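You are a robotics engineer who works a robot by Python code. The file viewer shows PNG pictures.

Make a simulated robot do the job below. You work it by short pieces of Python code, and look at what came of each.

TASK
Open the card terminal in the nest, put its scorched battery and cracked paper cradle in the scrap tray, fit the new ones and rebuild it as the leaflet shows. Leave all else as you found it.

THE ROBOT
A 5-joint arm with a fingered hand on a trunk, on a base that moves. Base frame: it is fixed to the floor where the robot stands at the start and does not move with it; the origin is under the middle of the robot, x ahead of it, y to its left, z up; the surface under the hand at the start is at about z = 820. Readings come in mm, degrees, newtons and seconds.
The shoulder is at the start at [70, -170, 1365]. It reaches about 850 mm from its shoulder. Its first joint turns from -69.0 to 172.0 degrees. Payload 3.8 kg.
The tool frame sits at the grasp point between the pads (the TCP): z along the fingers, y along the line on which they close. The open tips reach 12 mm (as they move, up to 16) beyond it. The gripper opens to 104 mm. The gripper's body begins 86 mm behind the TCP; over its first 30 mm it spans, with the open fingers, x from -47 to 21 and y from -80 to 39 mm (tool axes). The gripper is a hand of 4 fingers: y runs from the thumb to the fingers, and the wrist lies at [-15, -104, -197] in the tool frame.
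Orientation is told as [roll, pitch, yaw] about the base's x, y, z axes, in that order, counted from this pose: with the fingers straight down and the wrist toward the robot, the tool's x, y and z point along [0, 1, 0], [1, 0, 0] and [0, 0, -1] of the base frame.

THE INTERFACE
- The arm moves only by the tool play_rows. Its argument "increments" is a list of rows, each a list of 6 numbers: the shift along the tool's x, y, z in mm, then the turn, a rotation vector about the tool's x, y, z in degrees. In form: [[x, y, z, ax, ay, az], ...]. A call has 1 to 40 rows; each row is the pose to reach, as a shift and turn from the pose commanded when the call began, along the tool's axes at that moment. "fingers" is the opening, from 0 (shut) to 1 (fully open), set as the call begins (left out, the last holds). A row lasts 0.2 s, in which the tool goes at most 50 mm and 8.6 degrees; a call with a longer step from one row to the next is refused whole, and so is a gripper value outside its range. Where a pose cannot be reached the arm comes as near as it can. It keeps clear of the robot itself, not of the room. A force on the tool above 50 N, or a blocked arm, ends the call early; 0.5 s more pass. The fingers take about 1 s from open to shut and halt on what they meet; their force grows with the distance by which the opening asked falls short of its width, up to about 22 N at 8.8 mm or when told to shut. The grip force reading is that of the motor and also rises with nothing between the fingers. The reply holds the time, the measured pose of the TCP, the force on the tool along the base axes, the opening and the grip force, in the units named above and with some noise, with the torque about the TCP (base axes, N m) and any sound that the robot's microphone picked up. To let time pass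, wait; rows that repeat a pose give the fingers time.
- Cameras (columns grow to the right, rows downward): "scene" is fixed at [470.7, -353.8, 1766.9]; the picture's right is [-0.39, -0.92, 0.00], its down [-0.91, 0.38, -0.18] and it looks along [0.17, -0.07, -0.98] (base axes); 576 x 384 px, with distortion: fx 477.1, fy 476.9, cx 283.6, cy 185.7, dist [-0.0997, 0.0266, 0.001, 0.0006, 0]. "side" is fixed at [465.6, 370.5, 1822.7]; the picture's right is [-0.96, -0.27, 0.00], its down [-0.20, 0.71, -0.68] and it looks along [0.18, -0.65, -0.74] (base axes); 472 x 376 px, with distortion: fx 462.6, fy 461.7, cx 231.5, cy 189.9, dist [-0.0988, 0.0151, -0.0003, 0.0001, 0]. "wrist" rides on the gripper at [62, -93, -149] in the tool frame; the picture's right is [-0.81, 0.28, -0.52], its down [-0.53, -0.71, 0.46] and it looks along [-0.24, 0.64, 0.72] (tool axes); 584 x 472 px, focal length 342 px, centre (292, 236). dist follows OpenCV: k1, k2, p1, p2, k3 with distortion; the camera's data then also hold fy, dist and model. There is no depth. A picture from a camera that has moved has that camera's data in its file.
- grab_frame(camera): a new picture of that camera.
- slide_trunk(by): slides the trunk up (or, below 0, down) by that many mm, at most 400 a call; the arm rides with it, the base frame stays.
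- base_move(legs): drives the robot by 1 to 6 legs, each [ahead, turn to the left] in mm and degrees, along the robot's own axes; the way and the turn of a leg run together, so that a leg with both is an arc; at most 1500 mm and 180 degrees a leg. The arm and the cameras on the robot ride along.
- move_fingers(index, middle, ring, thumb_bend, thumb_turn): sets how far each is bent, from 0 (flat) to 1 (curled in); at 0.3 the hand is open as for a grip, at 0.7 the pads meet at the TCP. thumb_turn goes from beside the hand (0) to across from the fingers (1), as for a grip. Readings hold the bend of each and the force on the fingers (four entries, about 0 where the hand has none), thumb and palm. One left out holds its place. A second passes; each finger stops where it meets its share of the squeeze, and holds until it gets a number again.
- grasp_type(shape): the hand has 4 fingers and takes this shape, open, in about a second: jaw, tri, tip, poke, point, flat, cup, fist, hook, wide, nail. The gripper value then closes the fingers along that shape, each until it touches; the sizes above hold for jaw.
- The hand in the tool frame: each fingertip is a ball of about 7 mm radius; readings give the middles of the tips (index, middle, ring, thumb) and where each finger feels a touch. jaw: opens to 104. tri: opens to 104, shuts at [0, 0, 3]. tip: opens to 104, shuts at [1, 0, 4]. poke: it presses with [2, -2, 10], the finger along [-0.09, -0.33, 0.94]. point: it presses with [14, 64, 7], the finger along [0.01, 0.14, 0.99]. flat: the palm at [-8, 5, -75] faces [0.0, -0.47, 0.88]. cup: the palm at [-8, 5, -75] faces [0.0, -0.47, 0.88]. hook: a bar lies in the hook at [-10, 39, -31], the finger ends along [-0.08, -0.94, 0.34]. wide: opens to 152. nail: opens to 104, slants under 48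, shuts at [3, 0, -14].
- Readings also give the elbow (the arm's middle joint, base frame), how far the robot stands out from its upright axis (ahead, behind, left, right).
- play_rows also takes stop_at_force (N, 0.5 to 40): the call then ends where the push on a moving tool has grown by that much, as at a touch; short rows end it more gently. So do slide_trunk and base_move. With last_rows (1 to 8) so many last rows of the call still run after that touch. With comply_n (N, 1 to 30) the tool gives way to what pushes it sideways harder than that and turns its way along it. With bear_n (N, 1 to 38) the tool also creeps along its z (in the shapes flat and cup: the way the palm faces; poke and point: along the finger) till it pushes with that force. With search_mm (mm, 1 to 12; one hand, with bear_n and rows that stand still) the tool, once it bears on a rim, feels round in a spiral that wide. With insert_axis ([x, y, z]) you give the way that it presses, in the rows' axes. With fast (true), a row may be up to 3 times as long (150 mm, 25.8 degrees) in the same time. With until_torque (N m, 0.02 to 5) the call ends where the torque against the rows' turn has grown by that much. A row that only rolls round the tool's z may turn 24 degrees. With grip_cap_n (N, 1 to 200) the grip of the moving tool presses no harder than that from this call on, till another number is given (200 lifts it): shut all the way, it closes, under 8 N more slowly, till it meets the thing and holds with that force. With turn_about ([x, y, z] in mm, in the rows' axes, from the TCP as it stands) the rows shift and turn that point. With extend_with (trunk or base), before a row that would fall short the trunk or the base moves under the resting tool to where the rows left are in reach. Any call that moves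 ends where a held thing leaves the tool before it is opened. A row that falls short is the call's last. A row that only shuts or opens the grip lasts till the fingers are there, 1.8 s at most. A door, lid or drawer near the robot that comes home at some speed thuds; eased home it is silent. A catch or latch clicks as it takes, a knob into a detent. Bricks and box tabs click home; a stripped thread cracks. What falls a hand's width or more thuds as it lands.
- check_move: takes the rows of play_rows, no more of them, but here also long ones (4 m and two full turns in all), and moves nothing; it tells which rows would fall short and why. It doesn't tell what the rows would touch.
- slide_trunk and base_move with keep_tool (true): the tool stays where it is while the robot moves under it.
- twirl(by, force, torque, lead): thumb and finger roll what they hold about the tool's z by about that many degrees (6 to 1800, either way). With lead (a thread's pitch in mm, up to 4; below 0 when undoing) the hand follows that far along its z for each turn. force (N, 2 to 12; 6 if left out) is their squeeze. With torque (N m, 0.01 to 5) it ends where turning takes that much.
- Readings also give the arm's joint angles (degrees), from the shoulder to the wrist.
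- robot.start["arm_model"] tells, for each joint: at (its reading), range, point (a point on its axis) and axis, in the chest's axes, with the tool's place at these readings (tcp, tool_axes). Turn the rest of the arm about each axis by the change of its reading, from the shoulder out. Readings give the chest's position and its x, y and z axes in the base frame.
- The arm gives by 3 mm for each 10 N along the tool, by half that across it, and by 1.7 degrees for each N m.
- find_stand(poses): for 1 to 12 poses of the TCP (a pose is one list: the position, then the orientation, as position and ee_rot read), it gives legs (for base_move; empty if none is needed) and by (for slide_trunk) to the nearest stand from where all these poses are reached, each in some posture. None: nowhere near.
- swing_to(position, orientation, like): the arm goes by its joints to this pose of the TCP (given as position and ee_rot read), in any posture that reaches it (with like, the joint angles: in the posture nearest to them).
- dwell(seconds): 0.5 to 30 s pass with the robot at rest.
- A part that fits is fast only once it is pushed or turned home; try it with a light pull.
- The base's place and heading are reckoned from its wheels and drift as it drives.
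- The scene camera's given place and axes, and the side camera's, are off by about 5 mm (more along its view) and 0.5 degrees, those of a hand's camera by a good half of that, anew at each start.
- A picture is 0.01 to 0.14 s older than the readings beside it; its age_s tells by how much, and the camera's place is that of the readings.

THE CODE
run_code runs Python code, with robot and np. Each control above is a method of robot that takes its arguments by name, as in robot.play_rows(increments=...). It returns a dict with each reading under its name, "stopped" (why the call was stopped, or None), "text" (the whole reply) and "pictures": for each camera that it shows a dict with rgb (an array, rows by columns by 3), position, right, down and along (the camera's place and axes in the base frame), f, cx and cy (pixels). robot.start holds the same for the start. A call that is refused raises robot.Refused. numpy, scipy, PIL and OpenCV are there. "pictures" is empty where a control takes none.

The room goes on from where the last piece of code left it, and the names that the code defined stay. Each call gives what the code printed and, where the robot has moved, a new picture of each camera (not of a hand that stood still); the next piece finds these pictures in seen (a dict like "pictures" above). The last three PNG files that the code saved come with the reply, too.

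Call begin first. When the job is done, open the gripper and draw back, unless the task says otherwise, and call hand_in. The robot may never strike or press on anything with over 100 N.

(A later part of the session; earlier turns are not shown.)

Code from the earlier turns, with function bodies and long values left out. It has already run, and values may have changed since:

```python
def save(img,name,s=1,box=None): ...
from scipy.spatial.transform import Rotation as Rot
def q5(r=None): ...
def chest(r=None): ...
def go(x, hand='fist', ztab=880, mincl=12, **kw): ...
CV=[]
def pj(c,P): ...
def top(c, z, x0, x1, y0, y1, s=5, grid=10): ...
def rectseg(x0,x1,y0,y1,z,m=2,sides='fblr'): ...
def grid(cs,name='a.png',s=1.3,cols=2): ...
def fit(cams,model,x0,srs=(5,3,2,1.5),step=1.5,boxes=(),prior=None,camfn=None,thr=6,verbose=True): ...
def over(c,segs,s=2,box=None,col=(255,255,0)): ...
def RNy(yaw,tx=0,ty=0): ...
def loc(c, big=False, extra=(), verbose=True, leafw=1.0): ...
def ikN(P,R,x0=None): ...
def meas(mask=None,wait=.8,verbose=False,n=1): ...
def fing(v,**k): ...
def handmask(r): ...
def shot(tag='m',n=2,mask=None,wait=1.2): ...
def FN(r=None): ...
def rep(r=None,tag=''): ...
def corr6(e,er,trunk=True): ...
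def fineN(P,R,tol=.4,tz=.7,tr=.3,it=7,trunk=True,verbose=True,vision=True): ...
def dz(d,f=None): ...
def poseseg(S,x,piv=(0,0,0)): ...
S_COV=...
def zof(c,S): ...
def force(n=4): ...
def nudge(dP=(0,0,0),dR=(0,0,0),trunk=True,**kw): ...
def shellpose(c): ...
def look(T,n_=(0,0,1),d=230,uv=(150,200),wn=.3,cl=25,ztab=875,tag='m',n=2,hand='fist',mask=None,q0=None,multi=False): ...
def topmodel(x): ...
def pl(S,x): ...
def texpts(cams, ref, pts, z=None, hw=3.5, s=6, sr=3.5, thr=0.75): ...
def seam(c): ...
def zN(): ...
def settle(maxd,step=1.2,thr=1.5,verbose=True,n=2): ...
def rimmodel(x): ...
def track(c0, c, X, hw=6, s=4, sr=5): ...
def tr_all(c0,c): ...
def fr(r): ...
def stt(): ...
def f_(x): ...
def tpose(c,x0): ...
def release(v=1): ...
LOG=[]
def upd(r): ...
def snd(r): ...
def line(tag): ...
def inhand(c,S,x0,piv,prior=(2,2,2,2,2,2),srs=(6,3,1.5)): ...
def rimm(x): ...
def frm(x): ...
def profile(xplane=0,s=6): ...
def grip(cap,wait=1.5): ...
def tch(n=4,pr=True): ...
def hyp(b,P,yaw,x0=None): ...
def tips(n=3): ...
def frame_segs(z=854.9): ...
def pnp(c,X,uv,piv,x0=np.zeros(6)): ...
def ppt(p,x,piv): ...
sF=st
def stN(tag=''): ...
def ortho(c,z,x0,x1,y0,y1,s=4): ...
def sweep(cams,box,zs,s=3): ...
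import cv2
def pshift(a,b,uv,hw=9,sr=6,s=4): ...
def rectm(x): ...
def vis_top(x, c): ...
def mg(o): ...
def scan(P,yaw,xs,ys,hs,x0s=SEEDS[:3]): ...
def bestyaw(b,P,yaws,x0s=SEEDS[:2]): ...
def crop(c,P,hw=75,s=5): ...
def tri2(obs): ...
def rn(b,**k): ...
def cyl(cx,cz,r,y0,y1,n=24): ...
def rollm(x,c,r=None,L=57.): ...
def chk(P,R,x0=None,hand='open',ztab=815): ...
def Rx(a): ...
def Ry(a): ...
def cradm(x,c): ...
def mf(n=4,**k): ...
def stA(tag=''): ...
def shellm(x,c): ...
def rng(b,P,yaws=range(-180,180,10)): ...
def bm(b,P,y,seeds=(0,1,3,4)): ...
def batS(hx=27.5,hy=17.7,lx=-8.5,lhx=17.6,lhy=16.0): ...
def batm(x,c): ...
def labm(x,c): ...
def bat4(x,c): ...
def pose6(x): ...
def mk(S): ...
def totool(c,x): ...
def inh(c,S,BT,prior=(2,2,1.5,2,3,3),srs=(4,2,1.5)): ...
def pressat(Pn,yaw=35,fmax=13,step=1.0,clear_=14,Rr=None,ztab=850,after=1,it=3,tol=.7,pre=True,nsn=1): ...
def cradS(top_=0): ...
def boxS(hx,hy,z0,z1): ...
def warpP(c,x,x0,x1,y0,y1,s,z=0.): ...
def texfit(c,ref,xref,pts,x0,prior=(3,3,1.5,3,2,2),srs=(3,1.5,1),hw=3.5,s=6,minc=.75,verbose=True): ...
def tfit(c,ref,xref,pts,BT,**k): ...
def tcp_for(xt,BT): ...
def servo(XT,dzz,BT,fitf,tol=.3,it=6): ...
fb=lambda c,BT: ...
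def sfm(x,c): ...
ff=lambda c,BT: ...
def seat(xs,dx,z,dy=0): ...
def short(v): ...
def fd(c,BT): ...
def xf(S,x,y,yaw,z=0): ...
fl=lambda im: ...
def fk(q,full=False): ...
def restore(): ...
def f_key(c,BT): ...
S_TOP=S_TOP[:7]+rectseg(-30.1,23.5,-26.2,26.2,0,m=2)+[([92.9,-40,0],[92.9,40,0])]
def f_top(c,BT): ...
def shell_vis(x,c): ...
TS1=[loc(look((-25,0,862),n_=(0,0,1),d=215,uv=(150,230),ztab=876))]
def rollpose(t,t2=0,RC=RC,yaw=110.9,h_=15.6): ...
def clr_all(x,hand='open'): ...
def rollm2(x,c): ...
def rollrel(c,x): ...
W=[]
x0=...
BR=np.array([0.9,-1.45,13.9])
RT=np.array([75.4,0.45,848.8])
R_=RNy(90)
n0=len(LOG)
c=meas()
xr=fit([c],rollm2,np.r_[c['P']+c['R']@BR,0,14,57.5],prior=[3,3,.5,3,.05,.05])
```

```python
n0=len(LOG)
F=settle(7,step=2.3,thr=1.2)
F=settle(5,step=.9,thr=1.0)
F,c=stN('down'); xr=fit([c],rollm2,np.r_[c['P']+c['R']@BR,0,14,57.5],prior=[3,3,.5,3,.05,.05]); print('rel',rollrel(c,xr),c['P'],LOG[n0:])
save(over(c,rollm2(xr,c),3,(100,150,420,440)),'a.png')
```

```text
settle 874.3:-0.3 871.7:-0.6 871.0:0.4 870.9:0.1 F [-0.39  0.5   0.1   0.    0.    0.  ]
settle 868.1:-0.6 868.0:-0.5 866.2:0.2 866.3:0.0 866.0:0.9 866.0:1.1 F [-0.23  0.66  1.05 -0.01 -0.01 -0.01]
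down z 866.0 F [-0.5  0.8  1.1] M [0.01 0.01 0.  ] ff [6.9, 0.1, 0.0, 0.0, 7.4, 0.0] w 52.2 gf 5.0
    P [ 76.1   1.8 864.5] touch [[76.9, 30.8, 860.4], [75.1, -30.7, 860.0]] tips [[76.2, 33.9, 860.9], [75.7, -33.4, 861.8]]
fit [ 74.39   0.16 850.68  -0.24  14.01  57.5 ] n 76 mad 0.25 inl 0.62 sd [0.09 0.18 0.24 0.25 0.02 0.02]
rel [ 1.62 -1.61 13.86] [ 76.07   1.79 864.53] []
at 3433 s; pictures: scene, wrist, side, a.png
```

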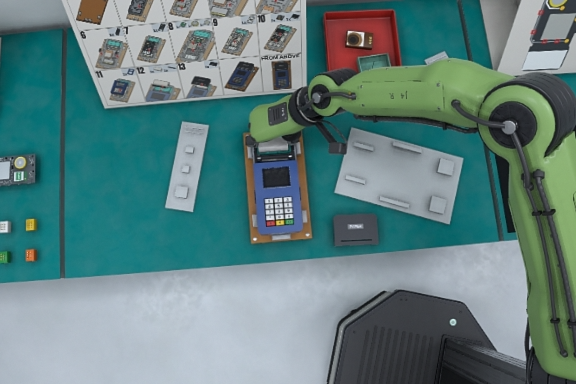

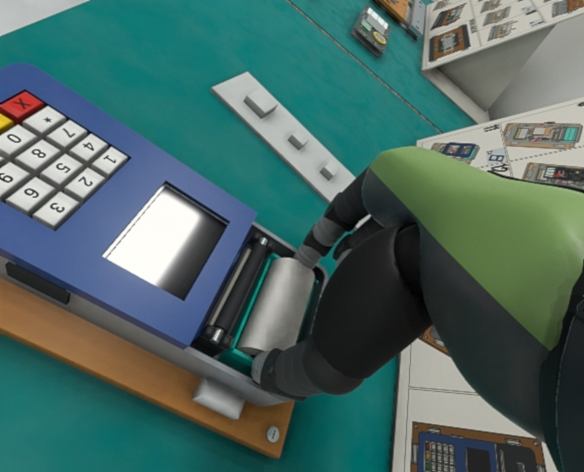

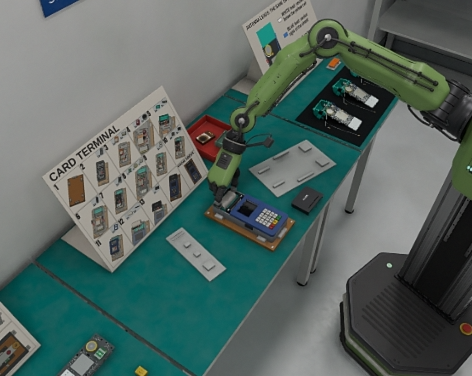

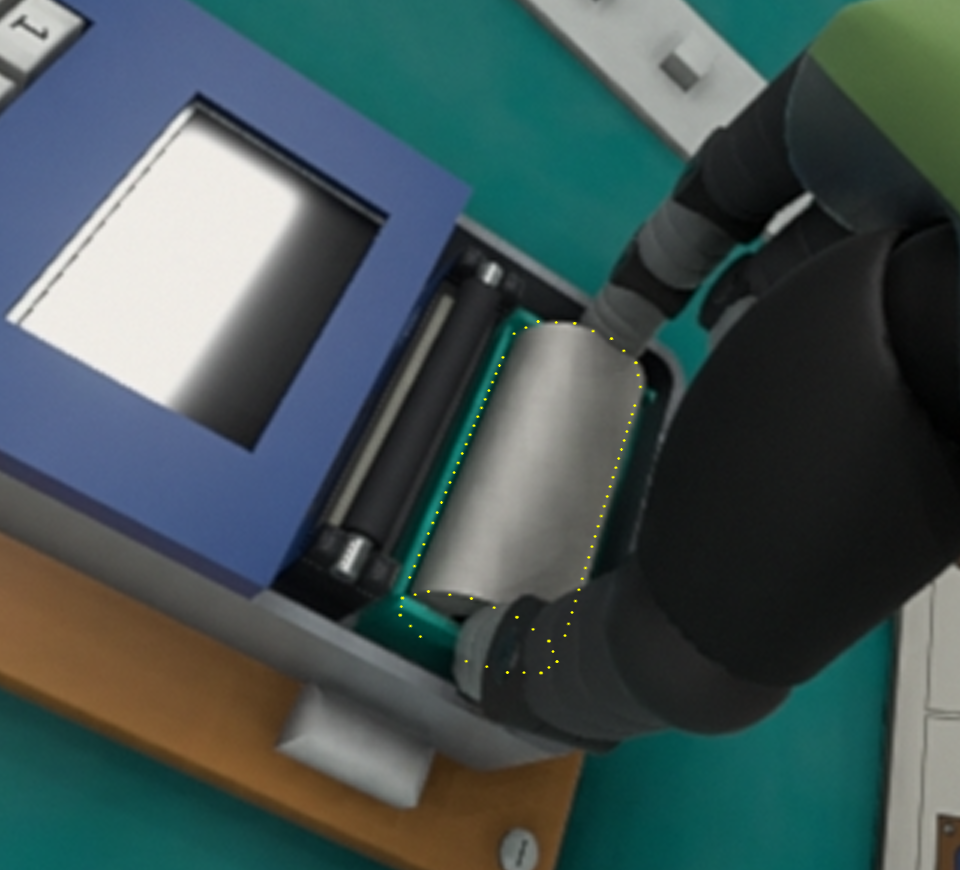

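```python
n0=len(LOG)
dz(0.8); release(0.55); sF('open'); dz(4); sF('up'); fing(0.62); dz(36)
c=meas(); rollm.smin=-.1; rollm.a0=20; xr=fit([c],rollm,[75.4,.4,848.8,0,14,57.5],prior=[3,3,1,3,.05,.05]); print(LOG[n0:])
upd(robot.grasp_type(shape='fist'))
RV=[loc(look((65,0,858),n_=(0,0,1),d=185,uv=(150,230),ztab=876))]
xr=fit(RV+[c],rollm,xr,prior=[3,3,2,3,.05,.05])
save(np.hstack([top(RV[0],853.7,25,102,-46,46,9),top(RV[0],860,25,102,-46,46,9)]),'a.png')
```

```text
released w 56.3 [7.6, 0.0, 0.0, 0.0, 8.3, 0.0] [('touch', [[2.9, 35.8, 9.4], None, None, [4.5, -41.2, 8.8]])]
open z 867.2 F [ 0.2 -0.1  4.9] M [0.04 0.   0.02] ff [9.0, 0.0, 0.0, 0.0, 7.9, 0.0] w 59.4 gf 3.9
up z 868.0 F [ 0.  -0.6 -0.5] M [-0.    0.01 -0.  ] ff [0.6, 0.0, 0.1, 0.0, 0.7, 0.0] w 54.6 gf 0.1
fit [ 75.04  -0.68 849.02   0.02  14.    57.5 ] n 53 mad 0.04 inl 1.00 sd [0.18 0.2  0.37 0.34 0.02 0.02]
[]
look [ -50.08  132.39   74.78   23.89   77.47 1140.89] [-2.57 -3.79  5.27  5.94 11.75  3.04] [24.3, 'table']
loc [ 0.93 -0.08 -0.41 -0.02  0.01  0.05] edges 150 mad 0.17 leaf 17 mad 0.40 sd [0.17 0.1  0.19]
fit [ 74.6   -1.24 850.08   0.18  14.04  57.49] n 157 mad 0.24 inl 0.72 sd [0.1  0.14 0.31 0.2  0.02 0.02]
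at 3449 s; pictures: scene, wrist, side, a.png
```

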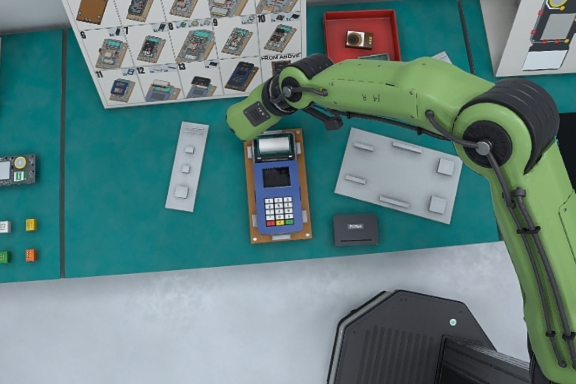

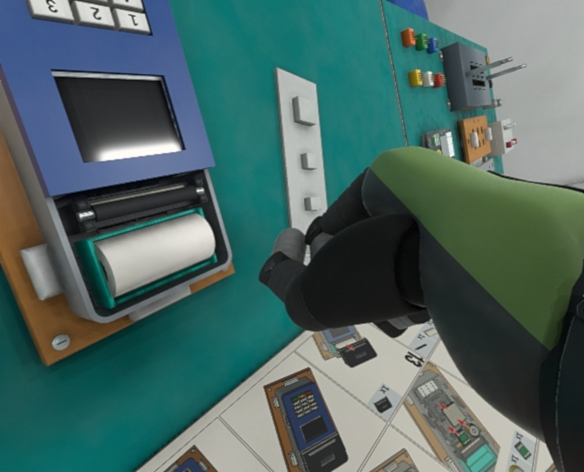

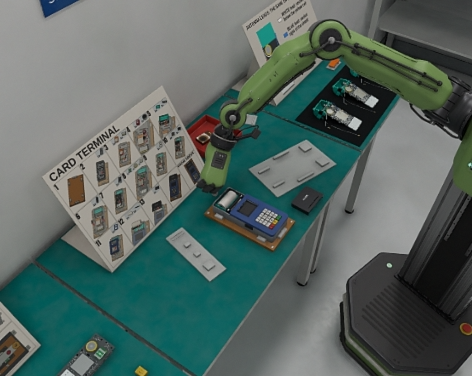

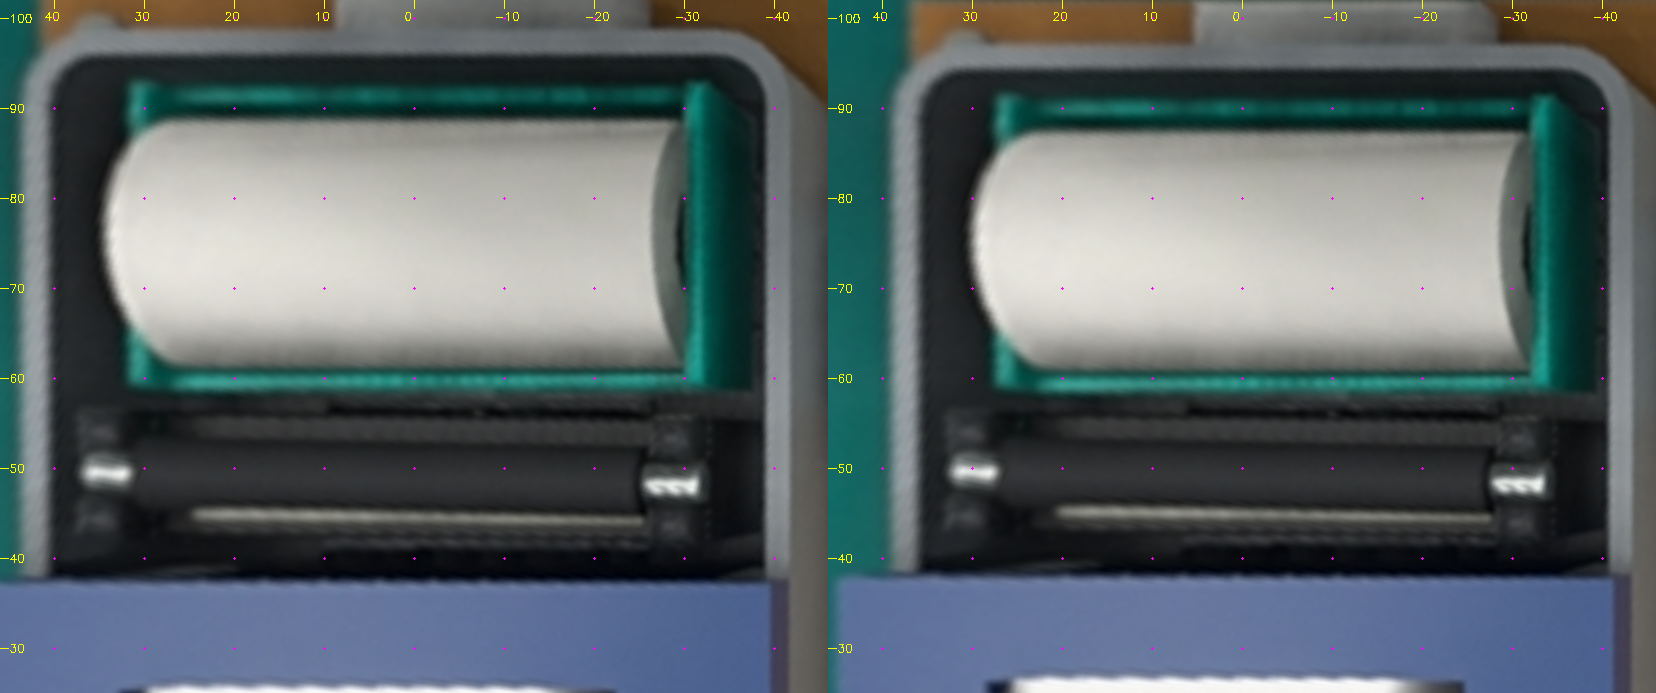

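```python
print(LOG)
print([(np.round(s_[0],1).tolist(),np.round(s_[1],1).tolist()) for s_ in S_COV])
for i in (86,87,96,97,98,99,103,104): cc=CV[i]; print(i,round(cc['r']['time']),np.round(cc['P'],1),np.round(Rot.from_matrix(cc['R']@RNy(90).T).as_euler('ZYX',degrees=True),1),cc['r']['width'],cc['r']['fingertips'],cc['r'].get('touch'))
grid([CV[i] for i in (86,96,98,99,103,104)],'a.png',1.0,3)
save(np.hstack([top(CV[107],858,25,102,-46,46,9),top(CV[105],858,25,102,-46,46,9)]),'b.png')
```

```text
[(1317.5, {'stopped in row 1': 'the held thing left the tool; the commanded pose is now the measured one'}), (1353.1, {'stopped in row 1': 'the held thing left the tool; the commanded pose is now the measured one'}), (1424.4, {'heard': 'pop'}), (1673.1, {'heard': 'pop'}), (1956.5, {'heard': 'pop'}), (2143.7, {'the wrist leant on something, up to 5 N': ''}), (2203.2, {'heard': 'pop'}), (2498.2, {'heard': 'pop'}), (2517.1, {'heard': 'snap'}), (2531.7, {'heard': 'snap'}), (2549.2, {'heard': 'snap'}), (2571.2, {'heard': 'pop'}), (2656.2, {'heard': 'snap'}), (2748.1, {'heard': 'snap'}), (2998.4, {'heard': 'snap'}), (3342.7, {'heard': 'snap'})]
[([40.0, 42.0, 869.6], [88.0, 42.0, 869.6]), ([40.0, -42.0, 869.6], [88.0, -42.0, 869.6]), ([38.1, -39.0, 869.6], [38.1, 39.0, 869.6]), ([97.6, -32.0, 869.6], [97.6, 32.0, 869.6])]
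86 427 [ 65.5   0.8 867.4] [0.2 0.  0. ] 103.9 [[8.0, 58.3, 3.7], [-9.0, 58.5, 4.1], [-24.6, -7.2, -56.6], [-0.8, -59.5, 2.1]] None
87 432 [ 66.2   0.7 867.7] [ 0.3 -0.1  0.2] 89.5 [[8.9, 48.3, 5.5], [-8.4, 46.0, 3.4], [-25.2, -4.4, -65.2], [0.0, -46.9, 3.5]] [[8.1, 42.2, -1.5], [-8.9, 42.1, 4.1], None, [0.2, -42.0, -1.1]]
96 452 [ 70.8   1.1 869.2] [ 0.1 -0.2 -0. ] 89.3 [[8.9, 48.3, 5.5], [-9.0, 46.6, 5.1], [-25.6, -3.6, -65.9], [1.2, -48.7, 4.0]] [[8.8, 41.2, -1.9], [-7.8, 40.7, 5.5], None, [1.5, -43.1, -1.0]]
97 455 [ 70.6   1.2 870.7] [ 0.1 -0.3 -0.1] 88.9 [[8.9, 48.3, 5.5], [-9.0, 46.6, 5.1], [-25.6, -3.6, -65.9], [-0.1, -47.9, 3.8]] [[8.6, 41.0, -1.8], [-9.3, 40.9, 5.2], None, [-0.5, -43.1, -0.6]]
98 457 [ 71.2   1.2 872.1] [ 0.1 -0.2  0. ] 88.9 [[8.9, 48.3, 5.5], [-9.0, 46.6, 5.1], [-25.6, -3.6, -65.9], [-0.1, -47.9, 3.8]] [[8.9, 40.3, -2.1], [-8.6, 41.0, 4.7], None, [0.6, -43.6, -1.2]]
99 463 [ 69.6   1.7 911.2] [ 0.  -0.3 -0. ] 88.5 [[8.9, 48.3, 5.5], [-8.8, 44.9, 4.0], [-25.6, -3.6, -65.9], [1.4, -47.5, 3.8]] [[8.8, 40.7, -1.9], [-9.5, 40.9, 3.3], None, [1.1, -42.8, -0.7]]
103 484 [-103.2 -143.3  834.6] [-2.2 -0.2  0.4] 89.2 [[9.1, 47.7, 5.6], [-9.7, 46.8, 4.4], [-25.6, -3.6, -65.9], [0.1, -48.5, 3.8]] [[9.0, 40.8, -1.3], [-9.2, 41.7, 4.9], None, [0.0, -43.4, -1.0]]
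104 488 [-104.  -142.9  873.7] [-2.1 -0.2  0.3] 103.2 [[7.9, 54.3, 3.8], [-9.3, 59.0, 3.8], [-25.4, -6.9, -54.8], [-0.8, -59.6, 1.9]] None
at 3449 s; pictures: a.png, b.png
```

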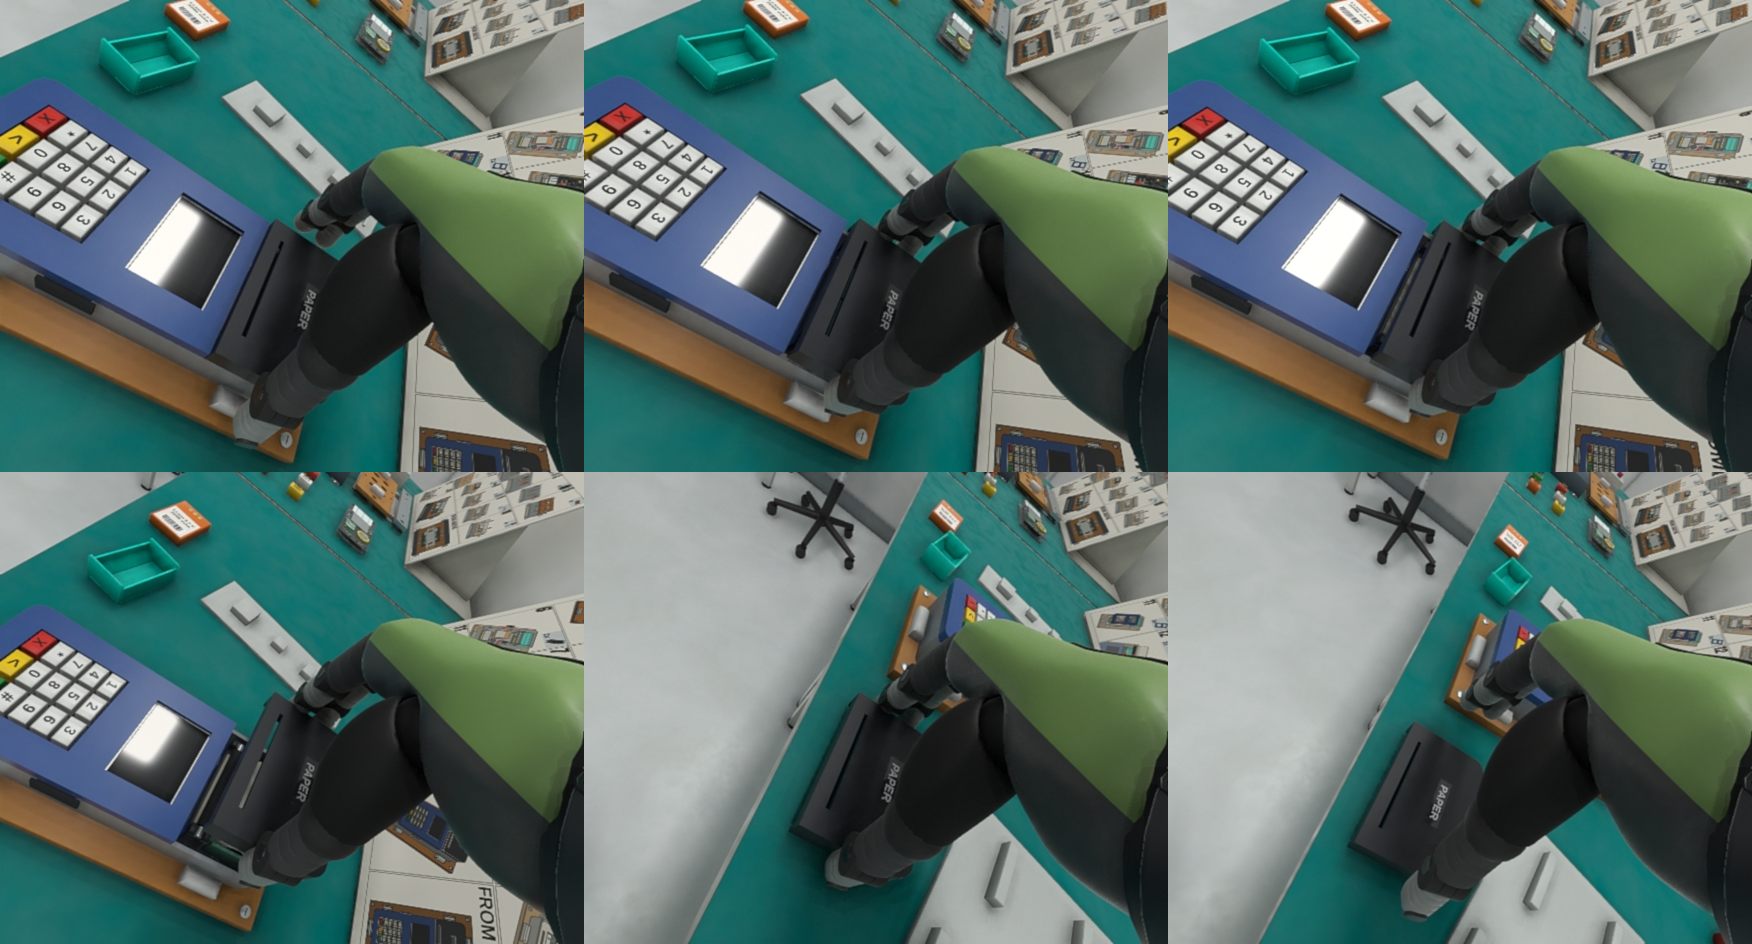

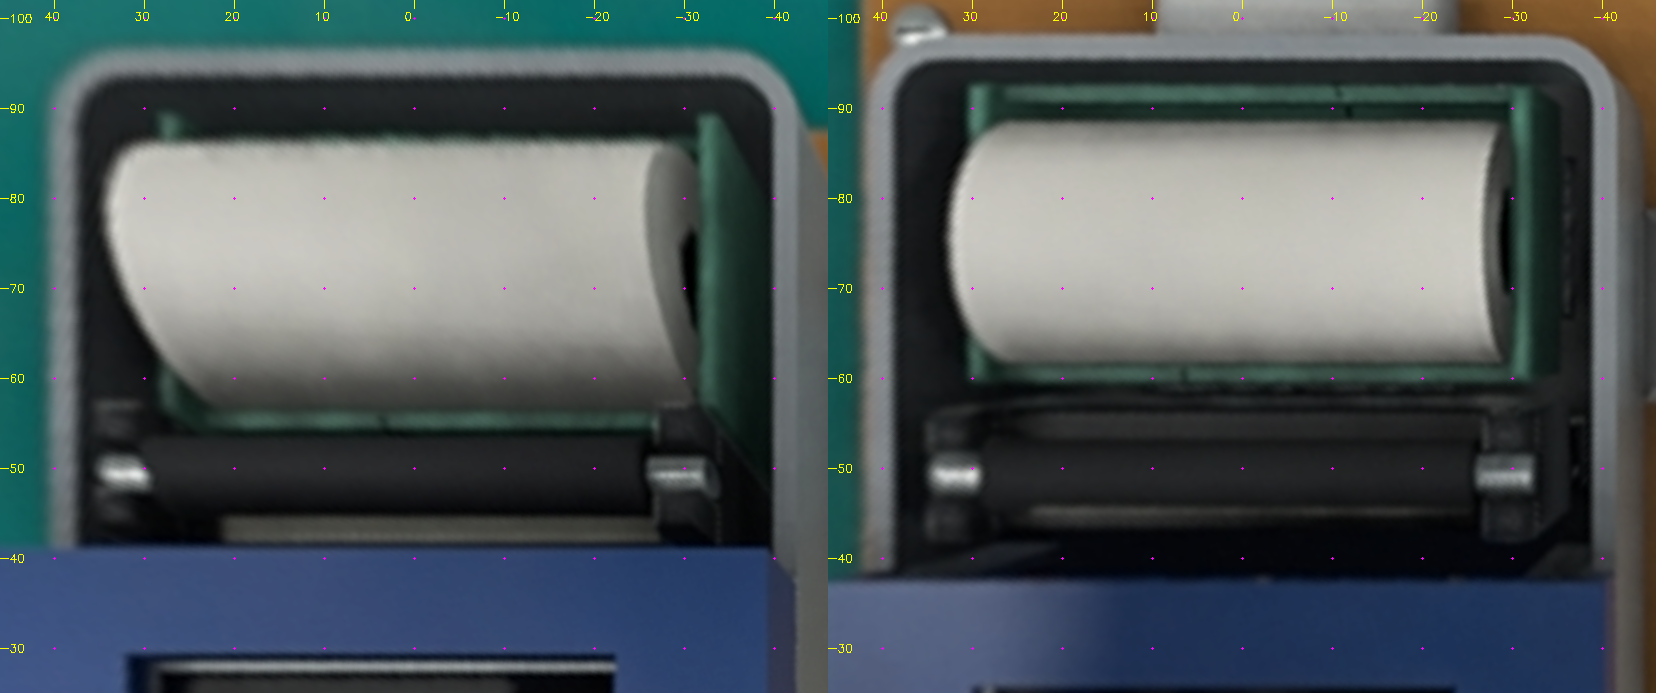

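```python
L=[(i,round(cc['r']['time']),np.round(cc['P']).astype(int).tolist()) for i,cc in enumerate(CV) if cc['r']['shape']=='fist' and cc['r']['time']>2500]
print(L)
ims=[]
for i,t,P in L:
    cc=CV[i]; uv=np.array(pj(cc,np.array([[49,33,858.],[49,-33,858.]])))
    if np.all((uv[:,0]>5)&(uv[:,0]<300)&(uv[:,1]>5)&(uv[:,1]<465)) and np.linalg.norm(cc['position']-[49,0,858])<280:
        im=top(cc,858,36,62,-42,42,7); cv2.putText(im,str(t),(250,170),0,.7,(0,255,255),2); ims.append(im)
print(len(ims)); grid(ims[:15],'a.png',1.0,3)
```

```text
[(485, 2607, [94, -50, 900]), (486, 2610, [101, -41, 903]), (487, 2613, [102, -31, 899]), (517, 2764, [113, 109, 1017]), (518, 2770, [-20, 40, 951]), (519, 2771, [-20, 41, 951]), (520, 2777, [39, -39, 906]), (521, 2783, [4, -66, 909]), (522, 2788, [69, -166, 913]), (523, 2792, [65, -206, 912]), (541, 2898, [33, -36, 902]), (542, 2903, [50, -227, 918]), (543, 2906, [50, -229, 919]), (583, 3018, [45, -37, 907]), (584, 3022, [56, -24, 922]), (585, 3028, [48, -288, 927]), (619, 3142, [57, -26, 901]), (620, 3145, [11, -22, 894]), (621, 3158, [16, -98, 1015]), (622, 3159, [16, -98, 1015]), (650, 3254, [30, 38, 899]), (681, 3355, [49, 28, 906]), (698, 3449, [118, 35, 904])]
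13
at 3449 s; pictures: a.png
```

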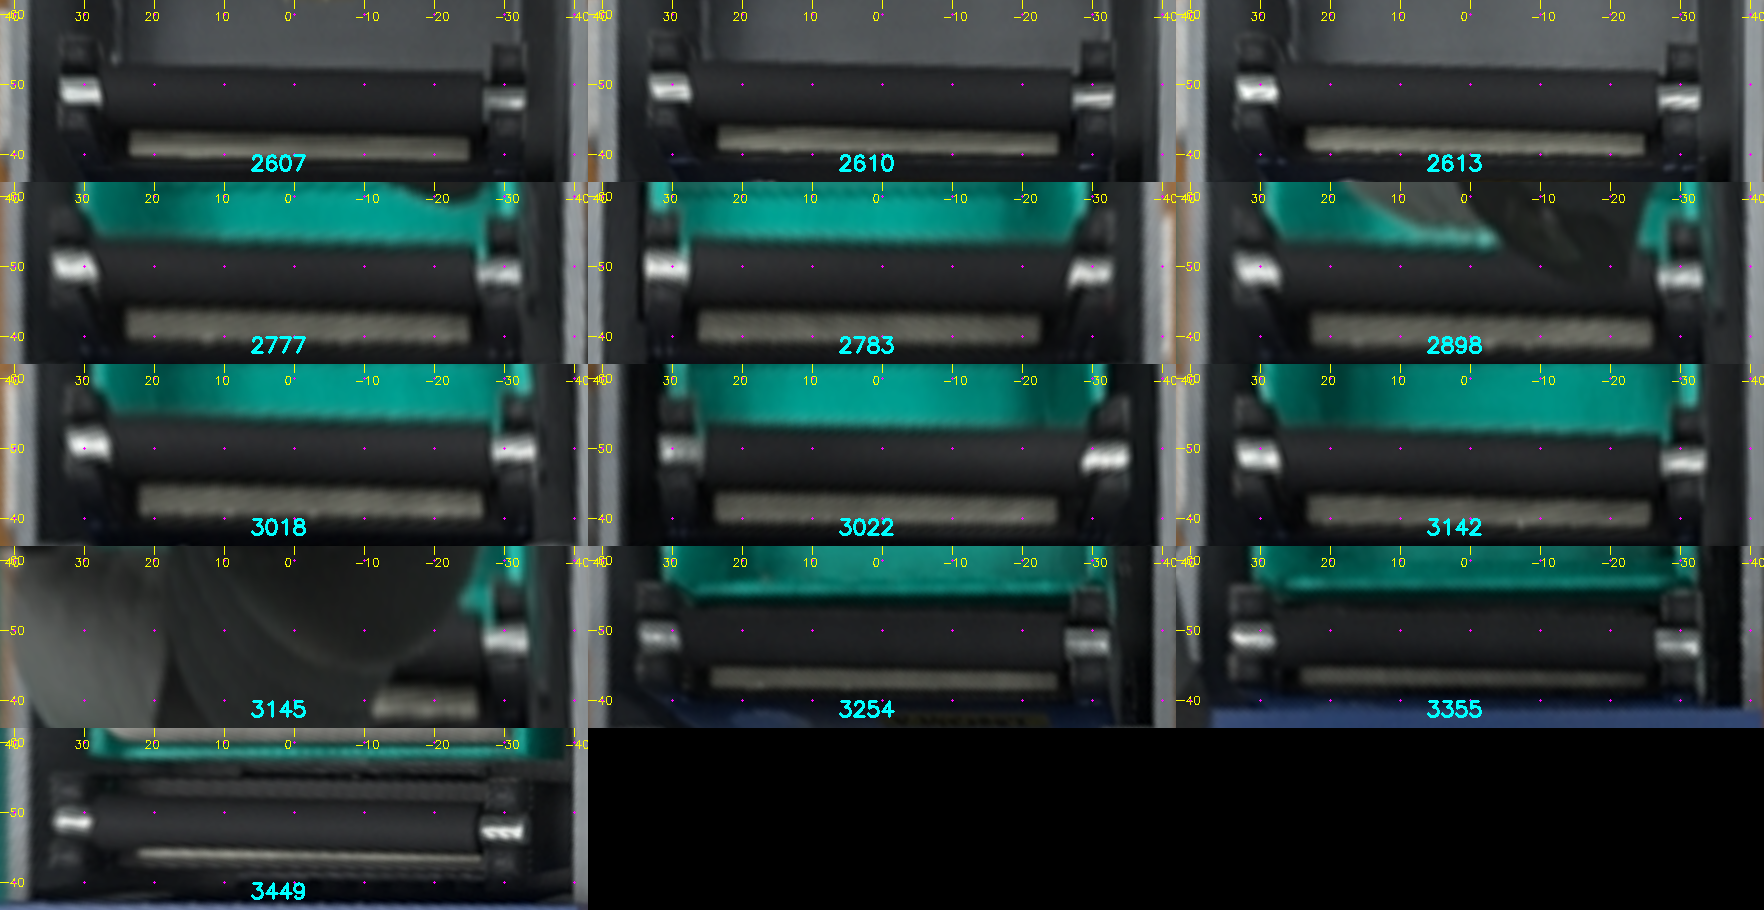

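```python
S_CV=[(np.array(a)-[68,0,869.55],np.array(b)-[68,0,869.55]) for a,b in S_COV]
xc0=fit([CV[104]],mk(S_CV),[-102,-143.3,836.4,-2.2,0,0],prior=[3,3,1.5,3,1,1])
xcs=fit([CV[85]],mk(S_CV),[68,0,869.55,0,0,0],prior=[3,3,1,3,.5,.5]); xts=fit([CV[85]],mk(S_TOP),[-55,0,864,0,0,0],prior=[3,3,.1,3,.05,.05]); print('cover rel top shell',xcs[:4]-xts[:4])
xsC=np.r_[q5(CV[104]['r']),CV[104]['r']['chest position'][2]]
for z in (900,875,834.5): print(chk((xc0[0],xc0[1],z),RNy(90+xc0[3]),xsC))
x=ikN((0,-70,935),RNy(90),xsC); print(chk((0,-70,935),RNy(90),xsC,ztab=880)); r=go(x,ztab=880)
upd(robot.grasp_type(shape='tri')); fing(0.97,grip_cap_n=200)
x=ikN((xc0[0],xc0[1],885),RNy(90+xc0[3]),xsC); r=go(x,hand='open',ztab=865); print(r['stopped'])
c=meas(verbose=True); print(c['P'])
xc1=fit([c],mk(S_CV),xc0,prior=[3,3,1.5,3,1,1])
save(np.hstack([np.ascontiguousarray(warpP(cc,xx,-40,40,-50,50,7)[::-1,::-1]) for cc,xx in ((c,xc1),(CV[85],xcs))]),'a.png')
```

```text
fit [-102.17 -143.98  836.58   -2.56    0.15    0.2 ] n 98 mad 0.03 inl 1.00 sd [0.13 0.24 0.56 0.12 0.33 0.37]
fit [ 67.32   0.68 869.76  -0.01   0.09   0.02] n 93 mad 0.03 inl 1.00 sd [0.08 0.17 0.34 0.11 0.2  0.22]
fit [-55.8    0.49 864.08   0.08   0.03  -0.  ] n 415 mad 0.21 inl 0.86 sd [0.03 0.05 0.04 0.05 0.02 0.02]
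cover rel top shell [123.12   0.19   5.67  -0.09]
([-53.1, 94.7, 124.3, -25.9, 83.4, 1310.7], 12.9, [72.0, 'table'])
([-53.1, 94.7, 124.3, -25.9, 83.4, 1285.7], 12.9, [47.0, 'table'])
([-53.1, 94.7, 124.3, -25.9, 83.4, 1245.2], 12.9, [6.5, 'table'])
([-50.3, 111.0, 103.0, -2.3, 97.9, 1302.1], 15.7, [42.0, 'table'])
None
loc [-0.2  -0.37 -0.61 -0.02  0.03 -0.05] edges 115 mad 0.10 leaf 7 mad 0.46 sd [0.19 0.31 0.31]
[-102.95 -144.36  884.73]
fit [-102.33 -144.8   837.74   -2.56    0.35    0.13] n 127 mad 0.06 inl 1.00 sd [0.11 0.17 0.43 0.1  0.28 0.29]
at 3459 s; pictures: scene, wrist, side, a.png
```

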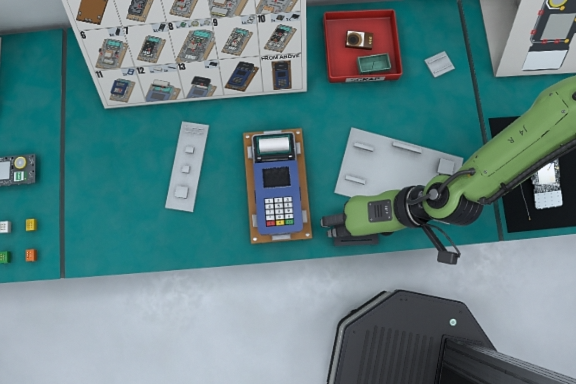

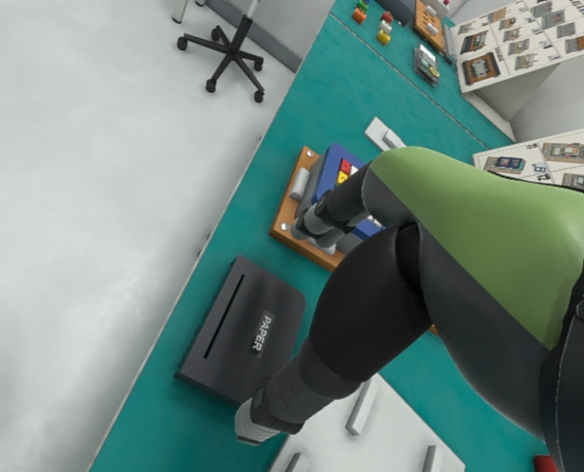

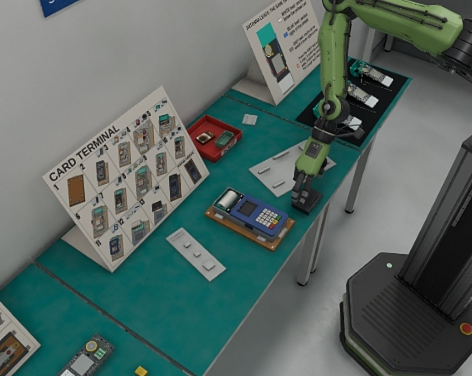

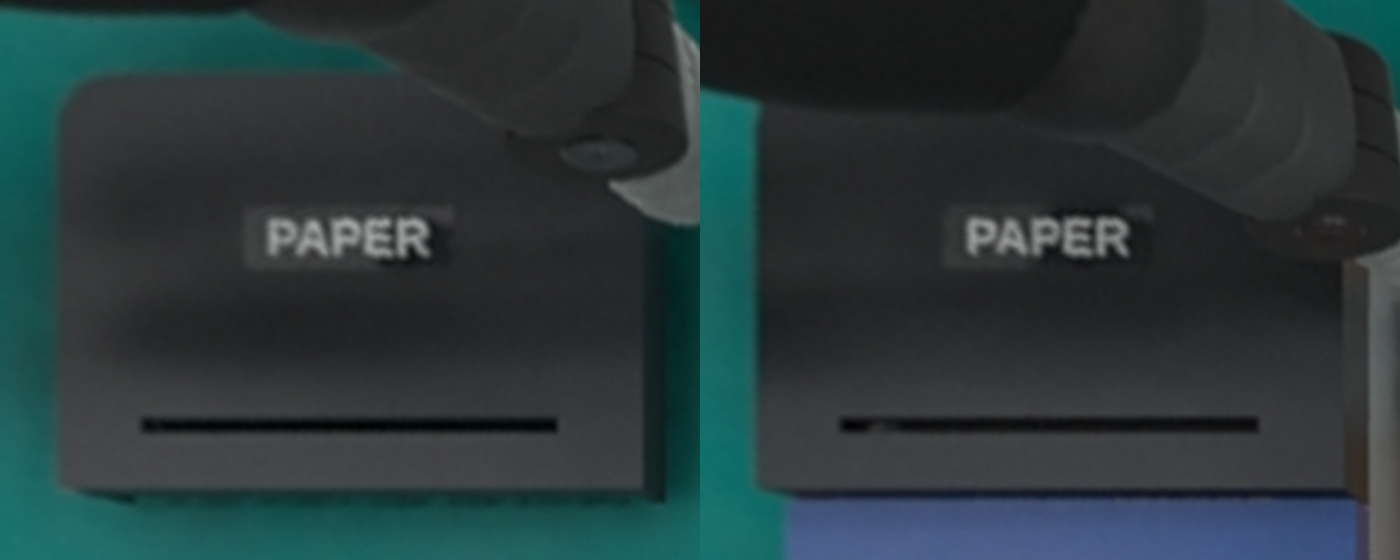

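```python
S_CV=S_CV[:4]+rectseg(-21.8,-19.6,-29.6,29.6,0,m=1,sides='fb')
xc1=fit([c],mk(S_CV),xc1,prior=[3,3,1,3,.5,.5])
Pt=np.r_[xc1[:2],xc1[2]-1.3]; Rt=RNy(90+xc1[3]); fing(0.93)
dz(-24); c=fineN(Pt+[0,0,22],Rt,tol=.4,tz=1.5,tr=.25,it=4)
xc1=fit([c],mk(S_CV),xc1,prior=[3,3,1,3,.5,.5]); b_=totool(c,xc1)[0]; print(b_)
F=settle(b_[2]+1.2,step=4,thr=1.5)
c=meas(); xc1=fit([c],mk(S_CV),xc1,prior=[3,3,1,3,.5,.5]); print(totool(c,xc1)[0],c['P']); sF('down')
save(over(c,mk(S_CV)(xc1,c),3,(130,170,420,460)),'a.png')
```

```text
fit [-102.38 -144.84  837.84   -2.55    0.31    0.12] n 203 mad 0.08 inl 0.99 sd [0.08 0.12 0.29 0.09 0.19 0.2 ]
fine 1 err [0.07 0.29 0.46] [-0.25  0.13 -0.17]
fit [-102.19 -144.56  837.09   -2.54    0.13    0.19] n 171 mad 0.07 inl 1.00 sd [0.09 0.17 0.33 0.1  0.19 0.22]
[-0.16  0.09 21.92]
settle 855.4:-0.8 851.9:-0.2 849.0:0.7 844.5:0.6 840.4:0.7 836.3:0.7 F [ 0.76 -0.37  0.7   0.    0.    0.  ]
fit [-102.22 -144.31  836.72   -2.53    0.24    0.25] n 145 mad 0.08 inl 0.99 sd [0.1  0.18 0.34 0.1  0.2  0.23]
[-0.28  0.54 -0.95] [-102.53 -144.83  835.77]
down z 836.4 F [ 0.6  0.3 -0.4] M [0.01 0.   0.02] ff [0.0, 0.1, 0.0, 0.1, 0.0, 0.0] w 96.4 gf 0.2
at 3470 s; pictures: scene, wrist, side, a.png
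```

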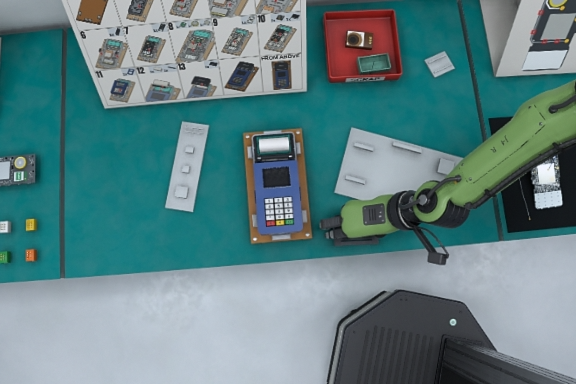

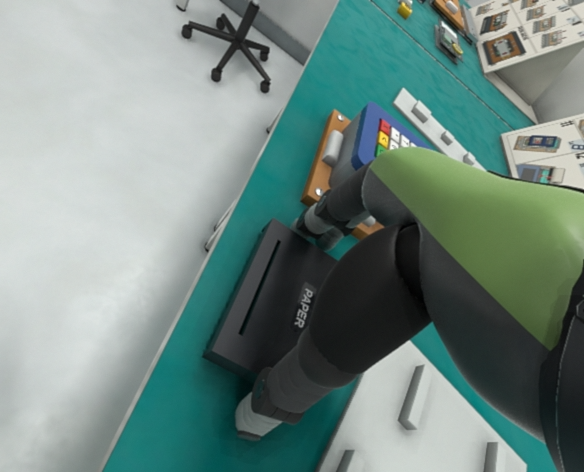

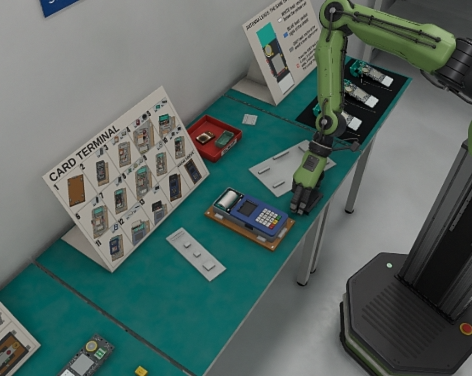

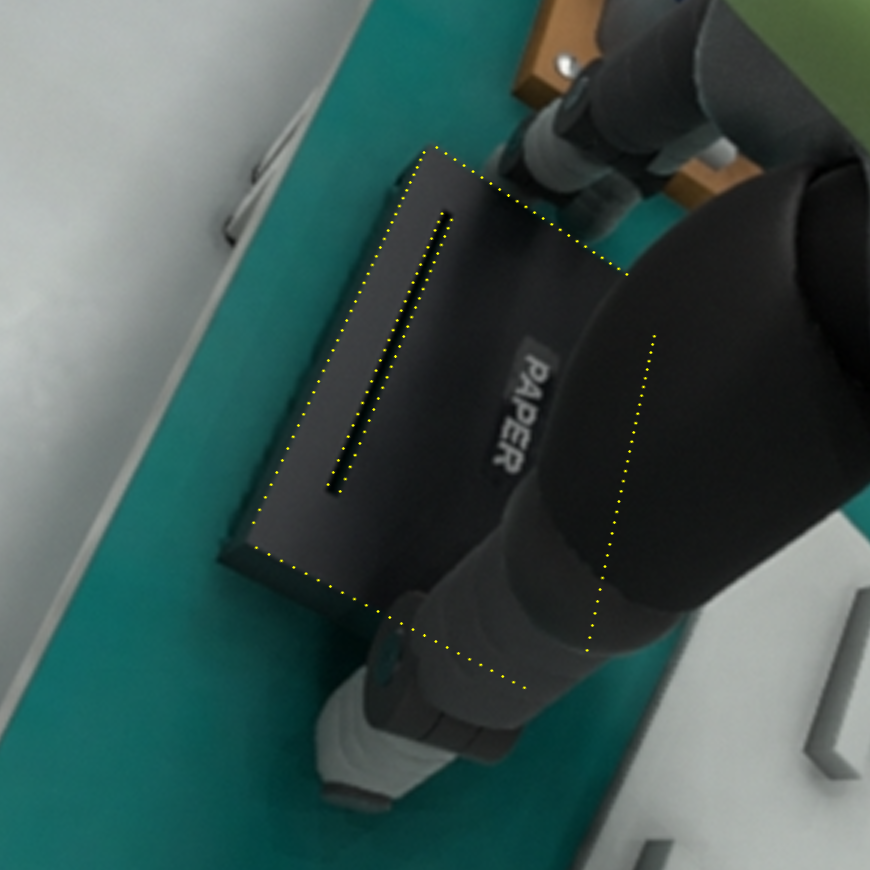

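```python
grip(12); tch(2)
c=meas(); x=fit([c],mk(S_CV),xc1,prior=[3,3,1,3,1,1]); BT=totool(c,x); print(BT[0],c['P'])
dz(5); sF('up'); c=meas(); x=inh(c,S_CV,BT); BT=totool(c,x); print(BT[0],c['P'])
upd(robot.dwell(seconds=1.5)); c=meas(); x=inh(c,S_CV,BT); BT=totool(c,x); print(BT[0],c['P'])
save(over(c,mk(S_CV)(x,c),3,(130,170,420,460)),'a.png')
```

```text
grip w 84.1 11.4 [4.2, 6.9, 0.0, 0.0, 11.1, 0.0] tips [[7.9, 50.2, 5.8], [-9.6, 47.0, 4.3], [-24.0, -7.1, -62.2], [0.1, -47.1, 3.3]] touch [[8.8, 43.7, -1.2], [-8.5, 42.5, 3.4], None, [0.3, -41.4, 2.0]] F [-0.    0.32  0.2 ]
   idx tip [ 7.9 50.2  5.8] touch [ 8.2 43.4 -0.8] d [ 0.2 -6.9 -6.6] f 4.2
   mid tip [-9.6 47.   4.3] touch [-9.  41.4  4.3] d [ 0.6 -5.6  0. ] f 7.0
   thb tip [  0.1 -47.1   3.3] touch [  0.5 -41.1   2.2] d [ 0.4  6.  -1.1] f 11.1
   w 83.8 gf 12.5 z 836.5 F [-0.6  0.6  0. ]
fit [-101.82 -143.67  836.26   -2.67    0.2     0.36] n 143 mad 0.09 inl 0.99 sd [0.12 0.23 0.39 0.12 0.31 0.47]
[-0.64  0.87 -0.41] [-102.5  -144.51  835.85]
up z 841.5 F [ 0.4 -0.3 -0.2] M [-0.01 -0.01  0.03] ff [4.0, 7.0, 0.0, 0.0, 11.0, 0.0] w 83.8 gf 12.5
fit [-102.12 -143.52  840.72   -2.69   -0.13    0.58] n 143 mad 0.06 inl 1.00 sd [0.2  0.37 0.51 0.15 0.49 1.11]
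[-0.6   0.98  0.26] [-102.77 -144.47  840.98]
fit [-102.08 -143.37  840.33   -2.65   -0.05    0.51] n 142 mad 0.07 inl 1.00 sd [0.21 0.38 0.51 0.15 0.5  1.15]
[-0.64  1.13  0.64] [-102.78 -144.46  840.98]
at 3478 s; pictures: scene, wrist, side, a.png
```

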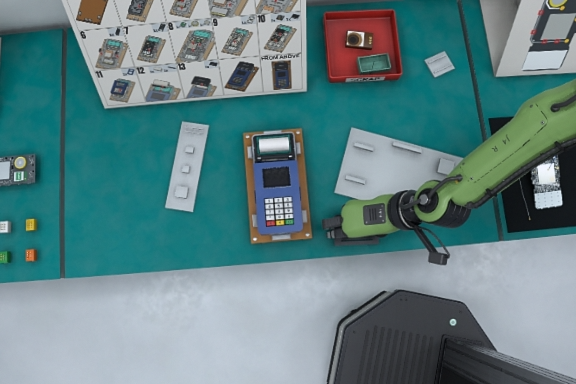

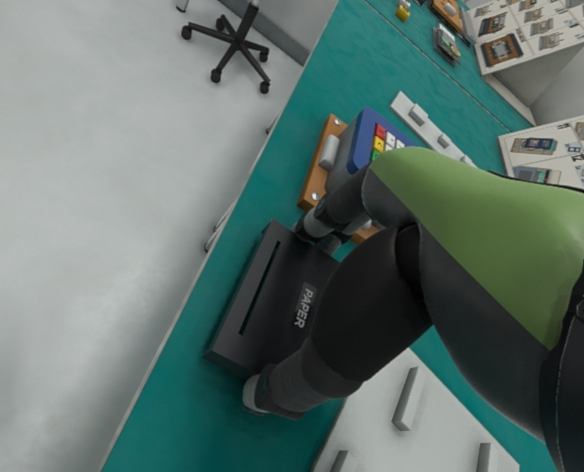

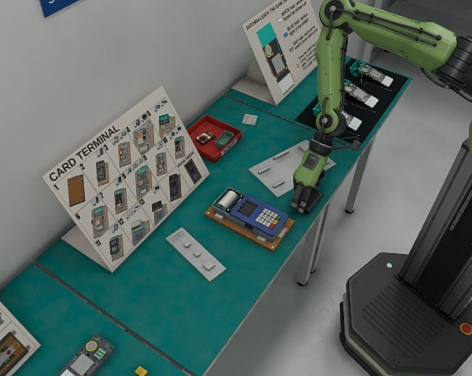

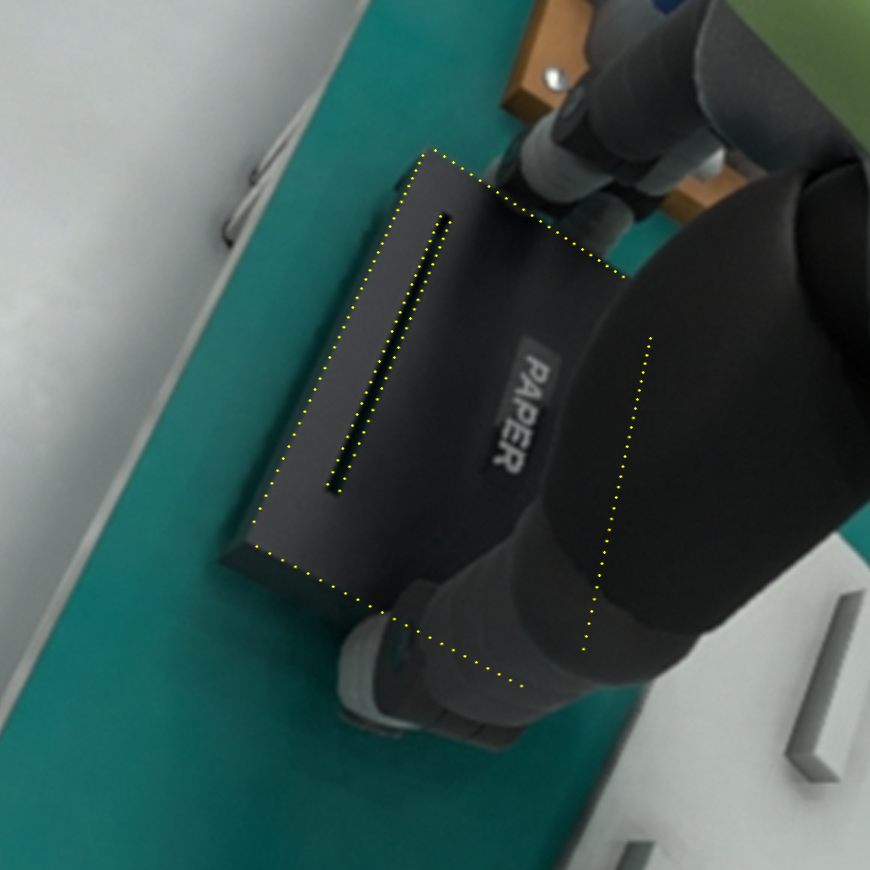

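```python
upd(robot.dwell(seconds=2)); c3=meas()
g=lambda cc: cc['rgb'][280:335,290:322].astype(np.float32).mean(2)
for cc in CV[-4:]:
    print(cc['r']['time'],cv2.phaseCorrelate(g(CV[-4]),g(cc),cv2.createHanningWindow((32,55),cv2.CV_32F))[0]); x=inh(cc,S_CV,BT,prior=(2,2,3,2,3,3)); print(totool(cc,x)[0])
tch(2)
```

```text
3473.4 (-1.0353069512802904e-09, 9.237055564881302e-14)
fit [-101.51 -143.06  835.99   -2.47    0.7     1.04] n 143 mad 0.09 inl 1.00 sd [0.23 0.42 0.64 0.16 0.55 1.09]
[-0.85  1.35  0.73]
3476.1 (-0.1088360155667516, -0.20969099629617816)
fit [-102.24 -143.07  840.51   -2.56    0.22    0.61] n 142 mad 0.06 inl 1.00 sd [0.23 0.42 0.62 0.16 0.54 1.1 ]
[-0.76  1.3   0.86]
3478.3 (-0.1511632170143713, -0.2682836579923702)
fit [-102.25 -143.04  840.4    -2.55    0.19    0.37] n 142 mad 0.08 inl 1.00 sd [0.23 0.42 0.63 0.16 0.55 1.13]
[-0.74  1.34  0.97]
3481.2 (-0.2729497688219844, 0.13022833133100775)
fit [-102.3  -143.35  840.12   -2.5     0.      0.04] n 144 mad 0.10 inl 1.00 sd [0.23 0.42 0.65 0.16 0.54 1.15]
[-0.71  1.01  1.25]
   idx tip [ 7.5 50.7  6.5] touch [ 7.8 42.2  0. ] d [ 0.2 -8.6 -6.4] f 4.6
   mid tip [-9.6 47.   4.3] touch [-9.2 42.   4.1] d [ 0.3 -5.  -0.2] f 6.6
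   thb tip [ -0.5 -46.7   3. ] touch [ -0.2 -42.3   1.9] d [ 0.4  4.4 -1.1] f 11.4
   w 83.9 gf 11.8 z 841.5 F [ 0. -1.  0.]
at 3482 s; pictures: scene, wrist, side
```

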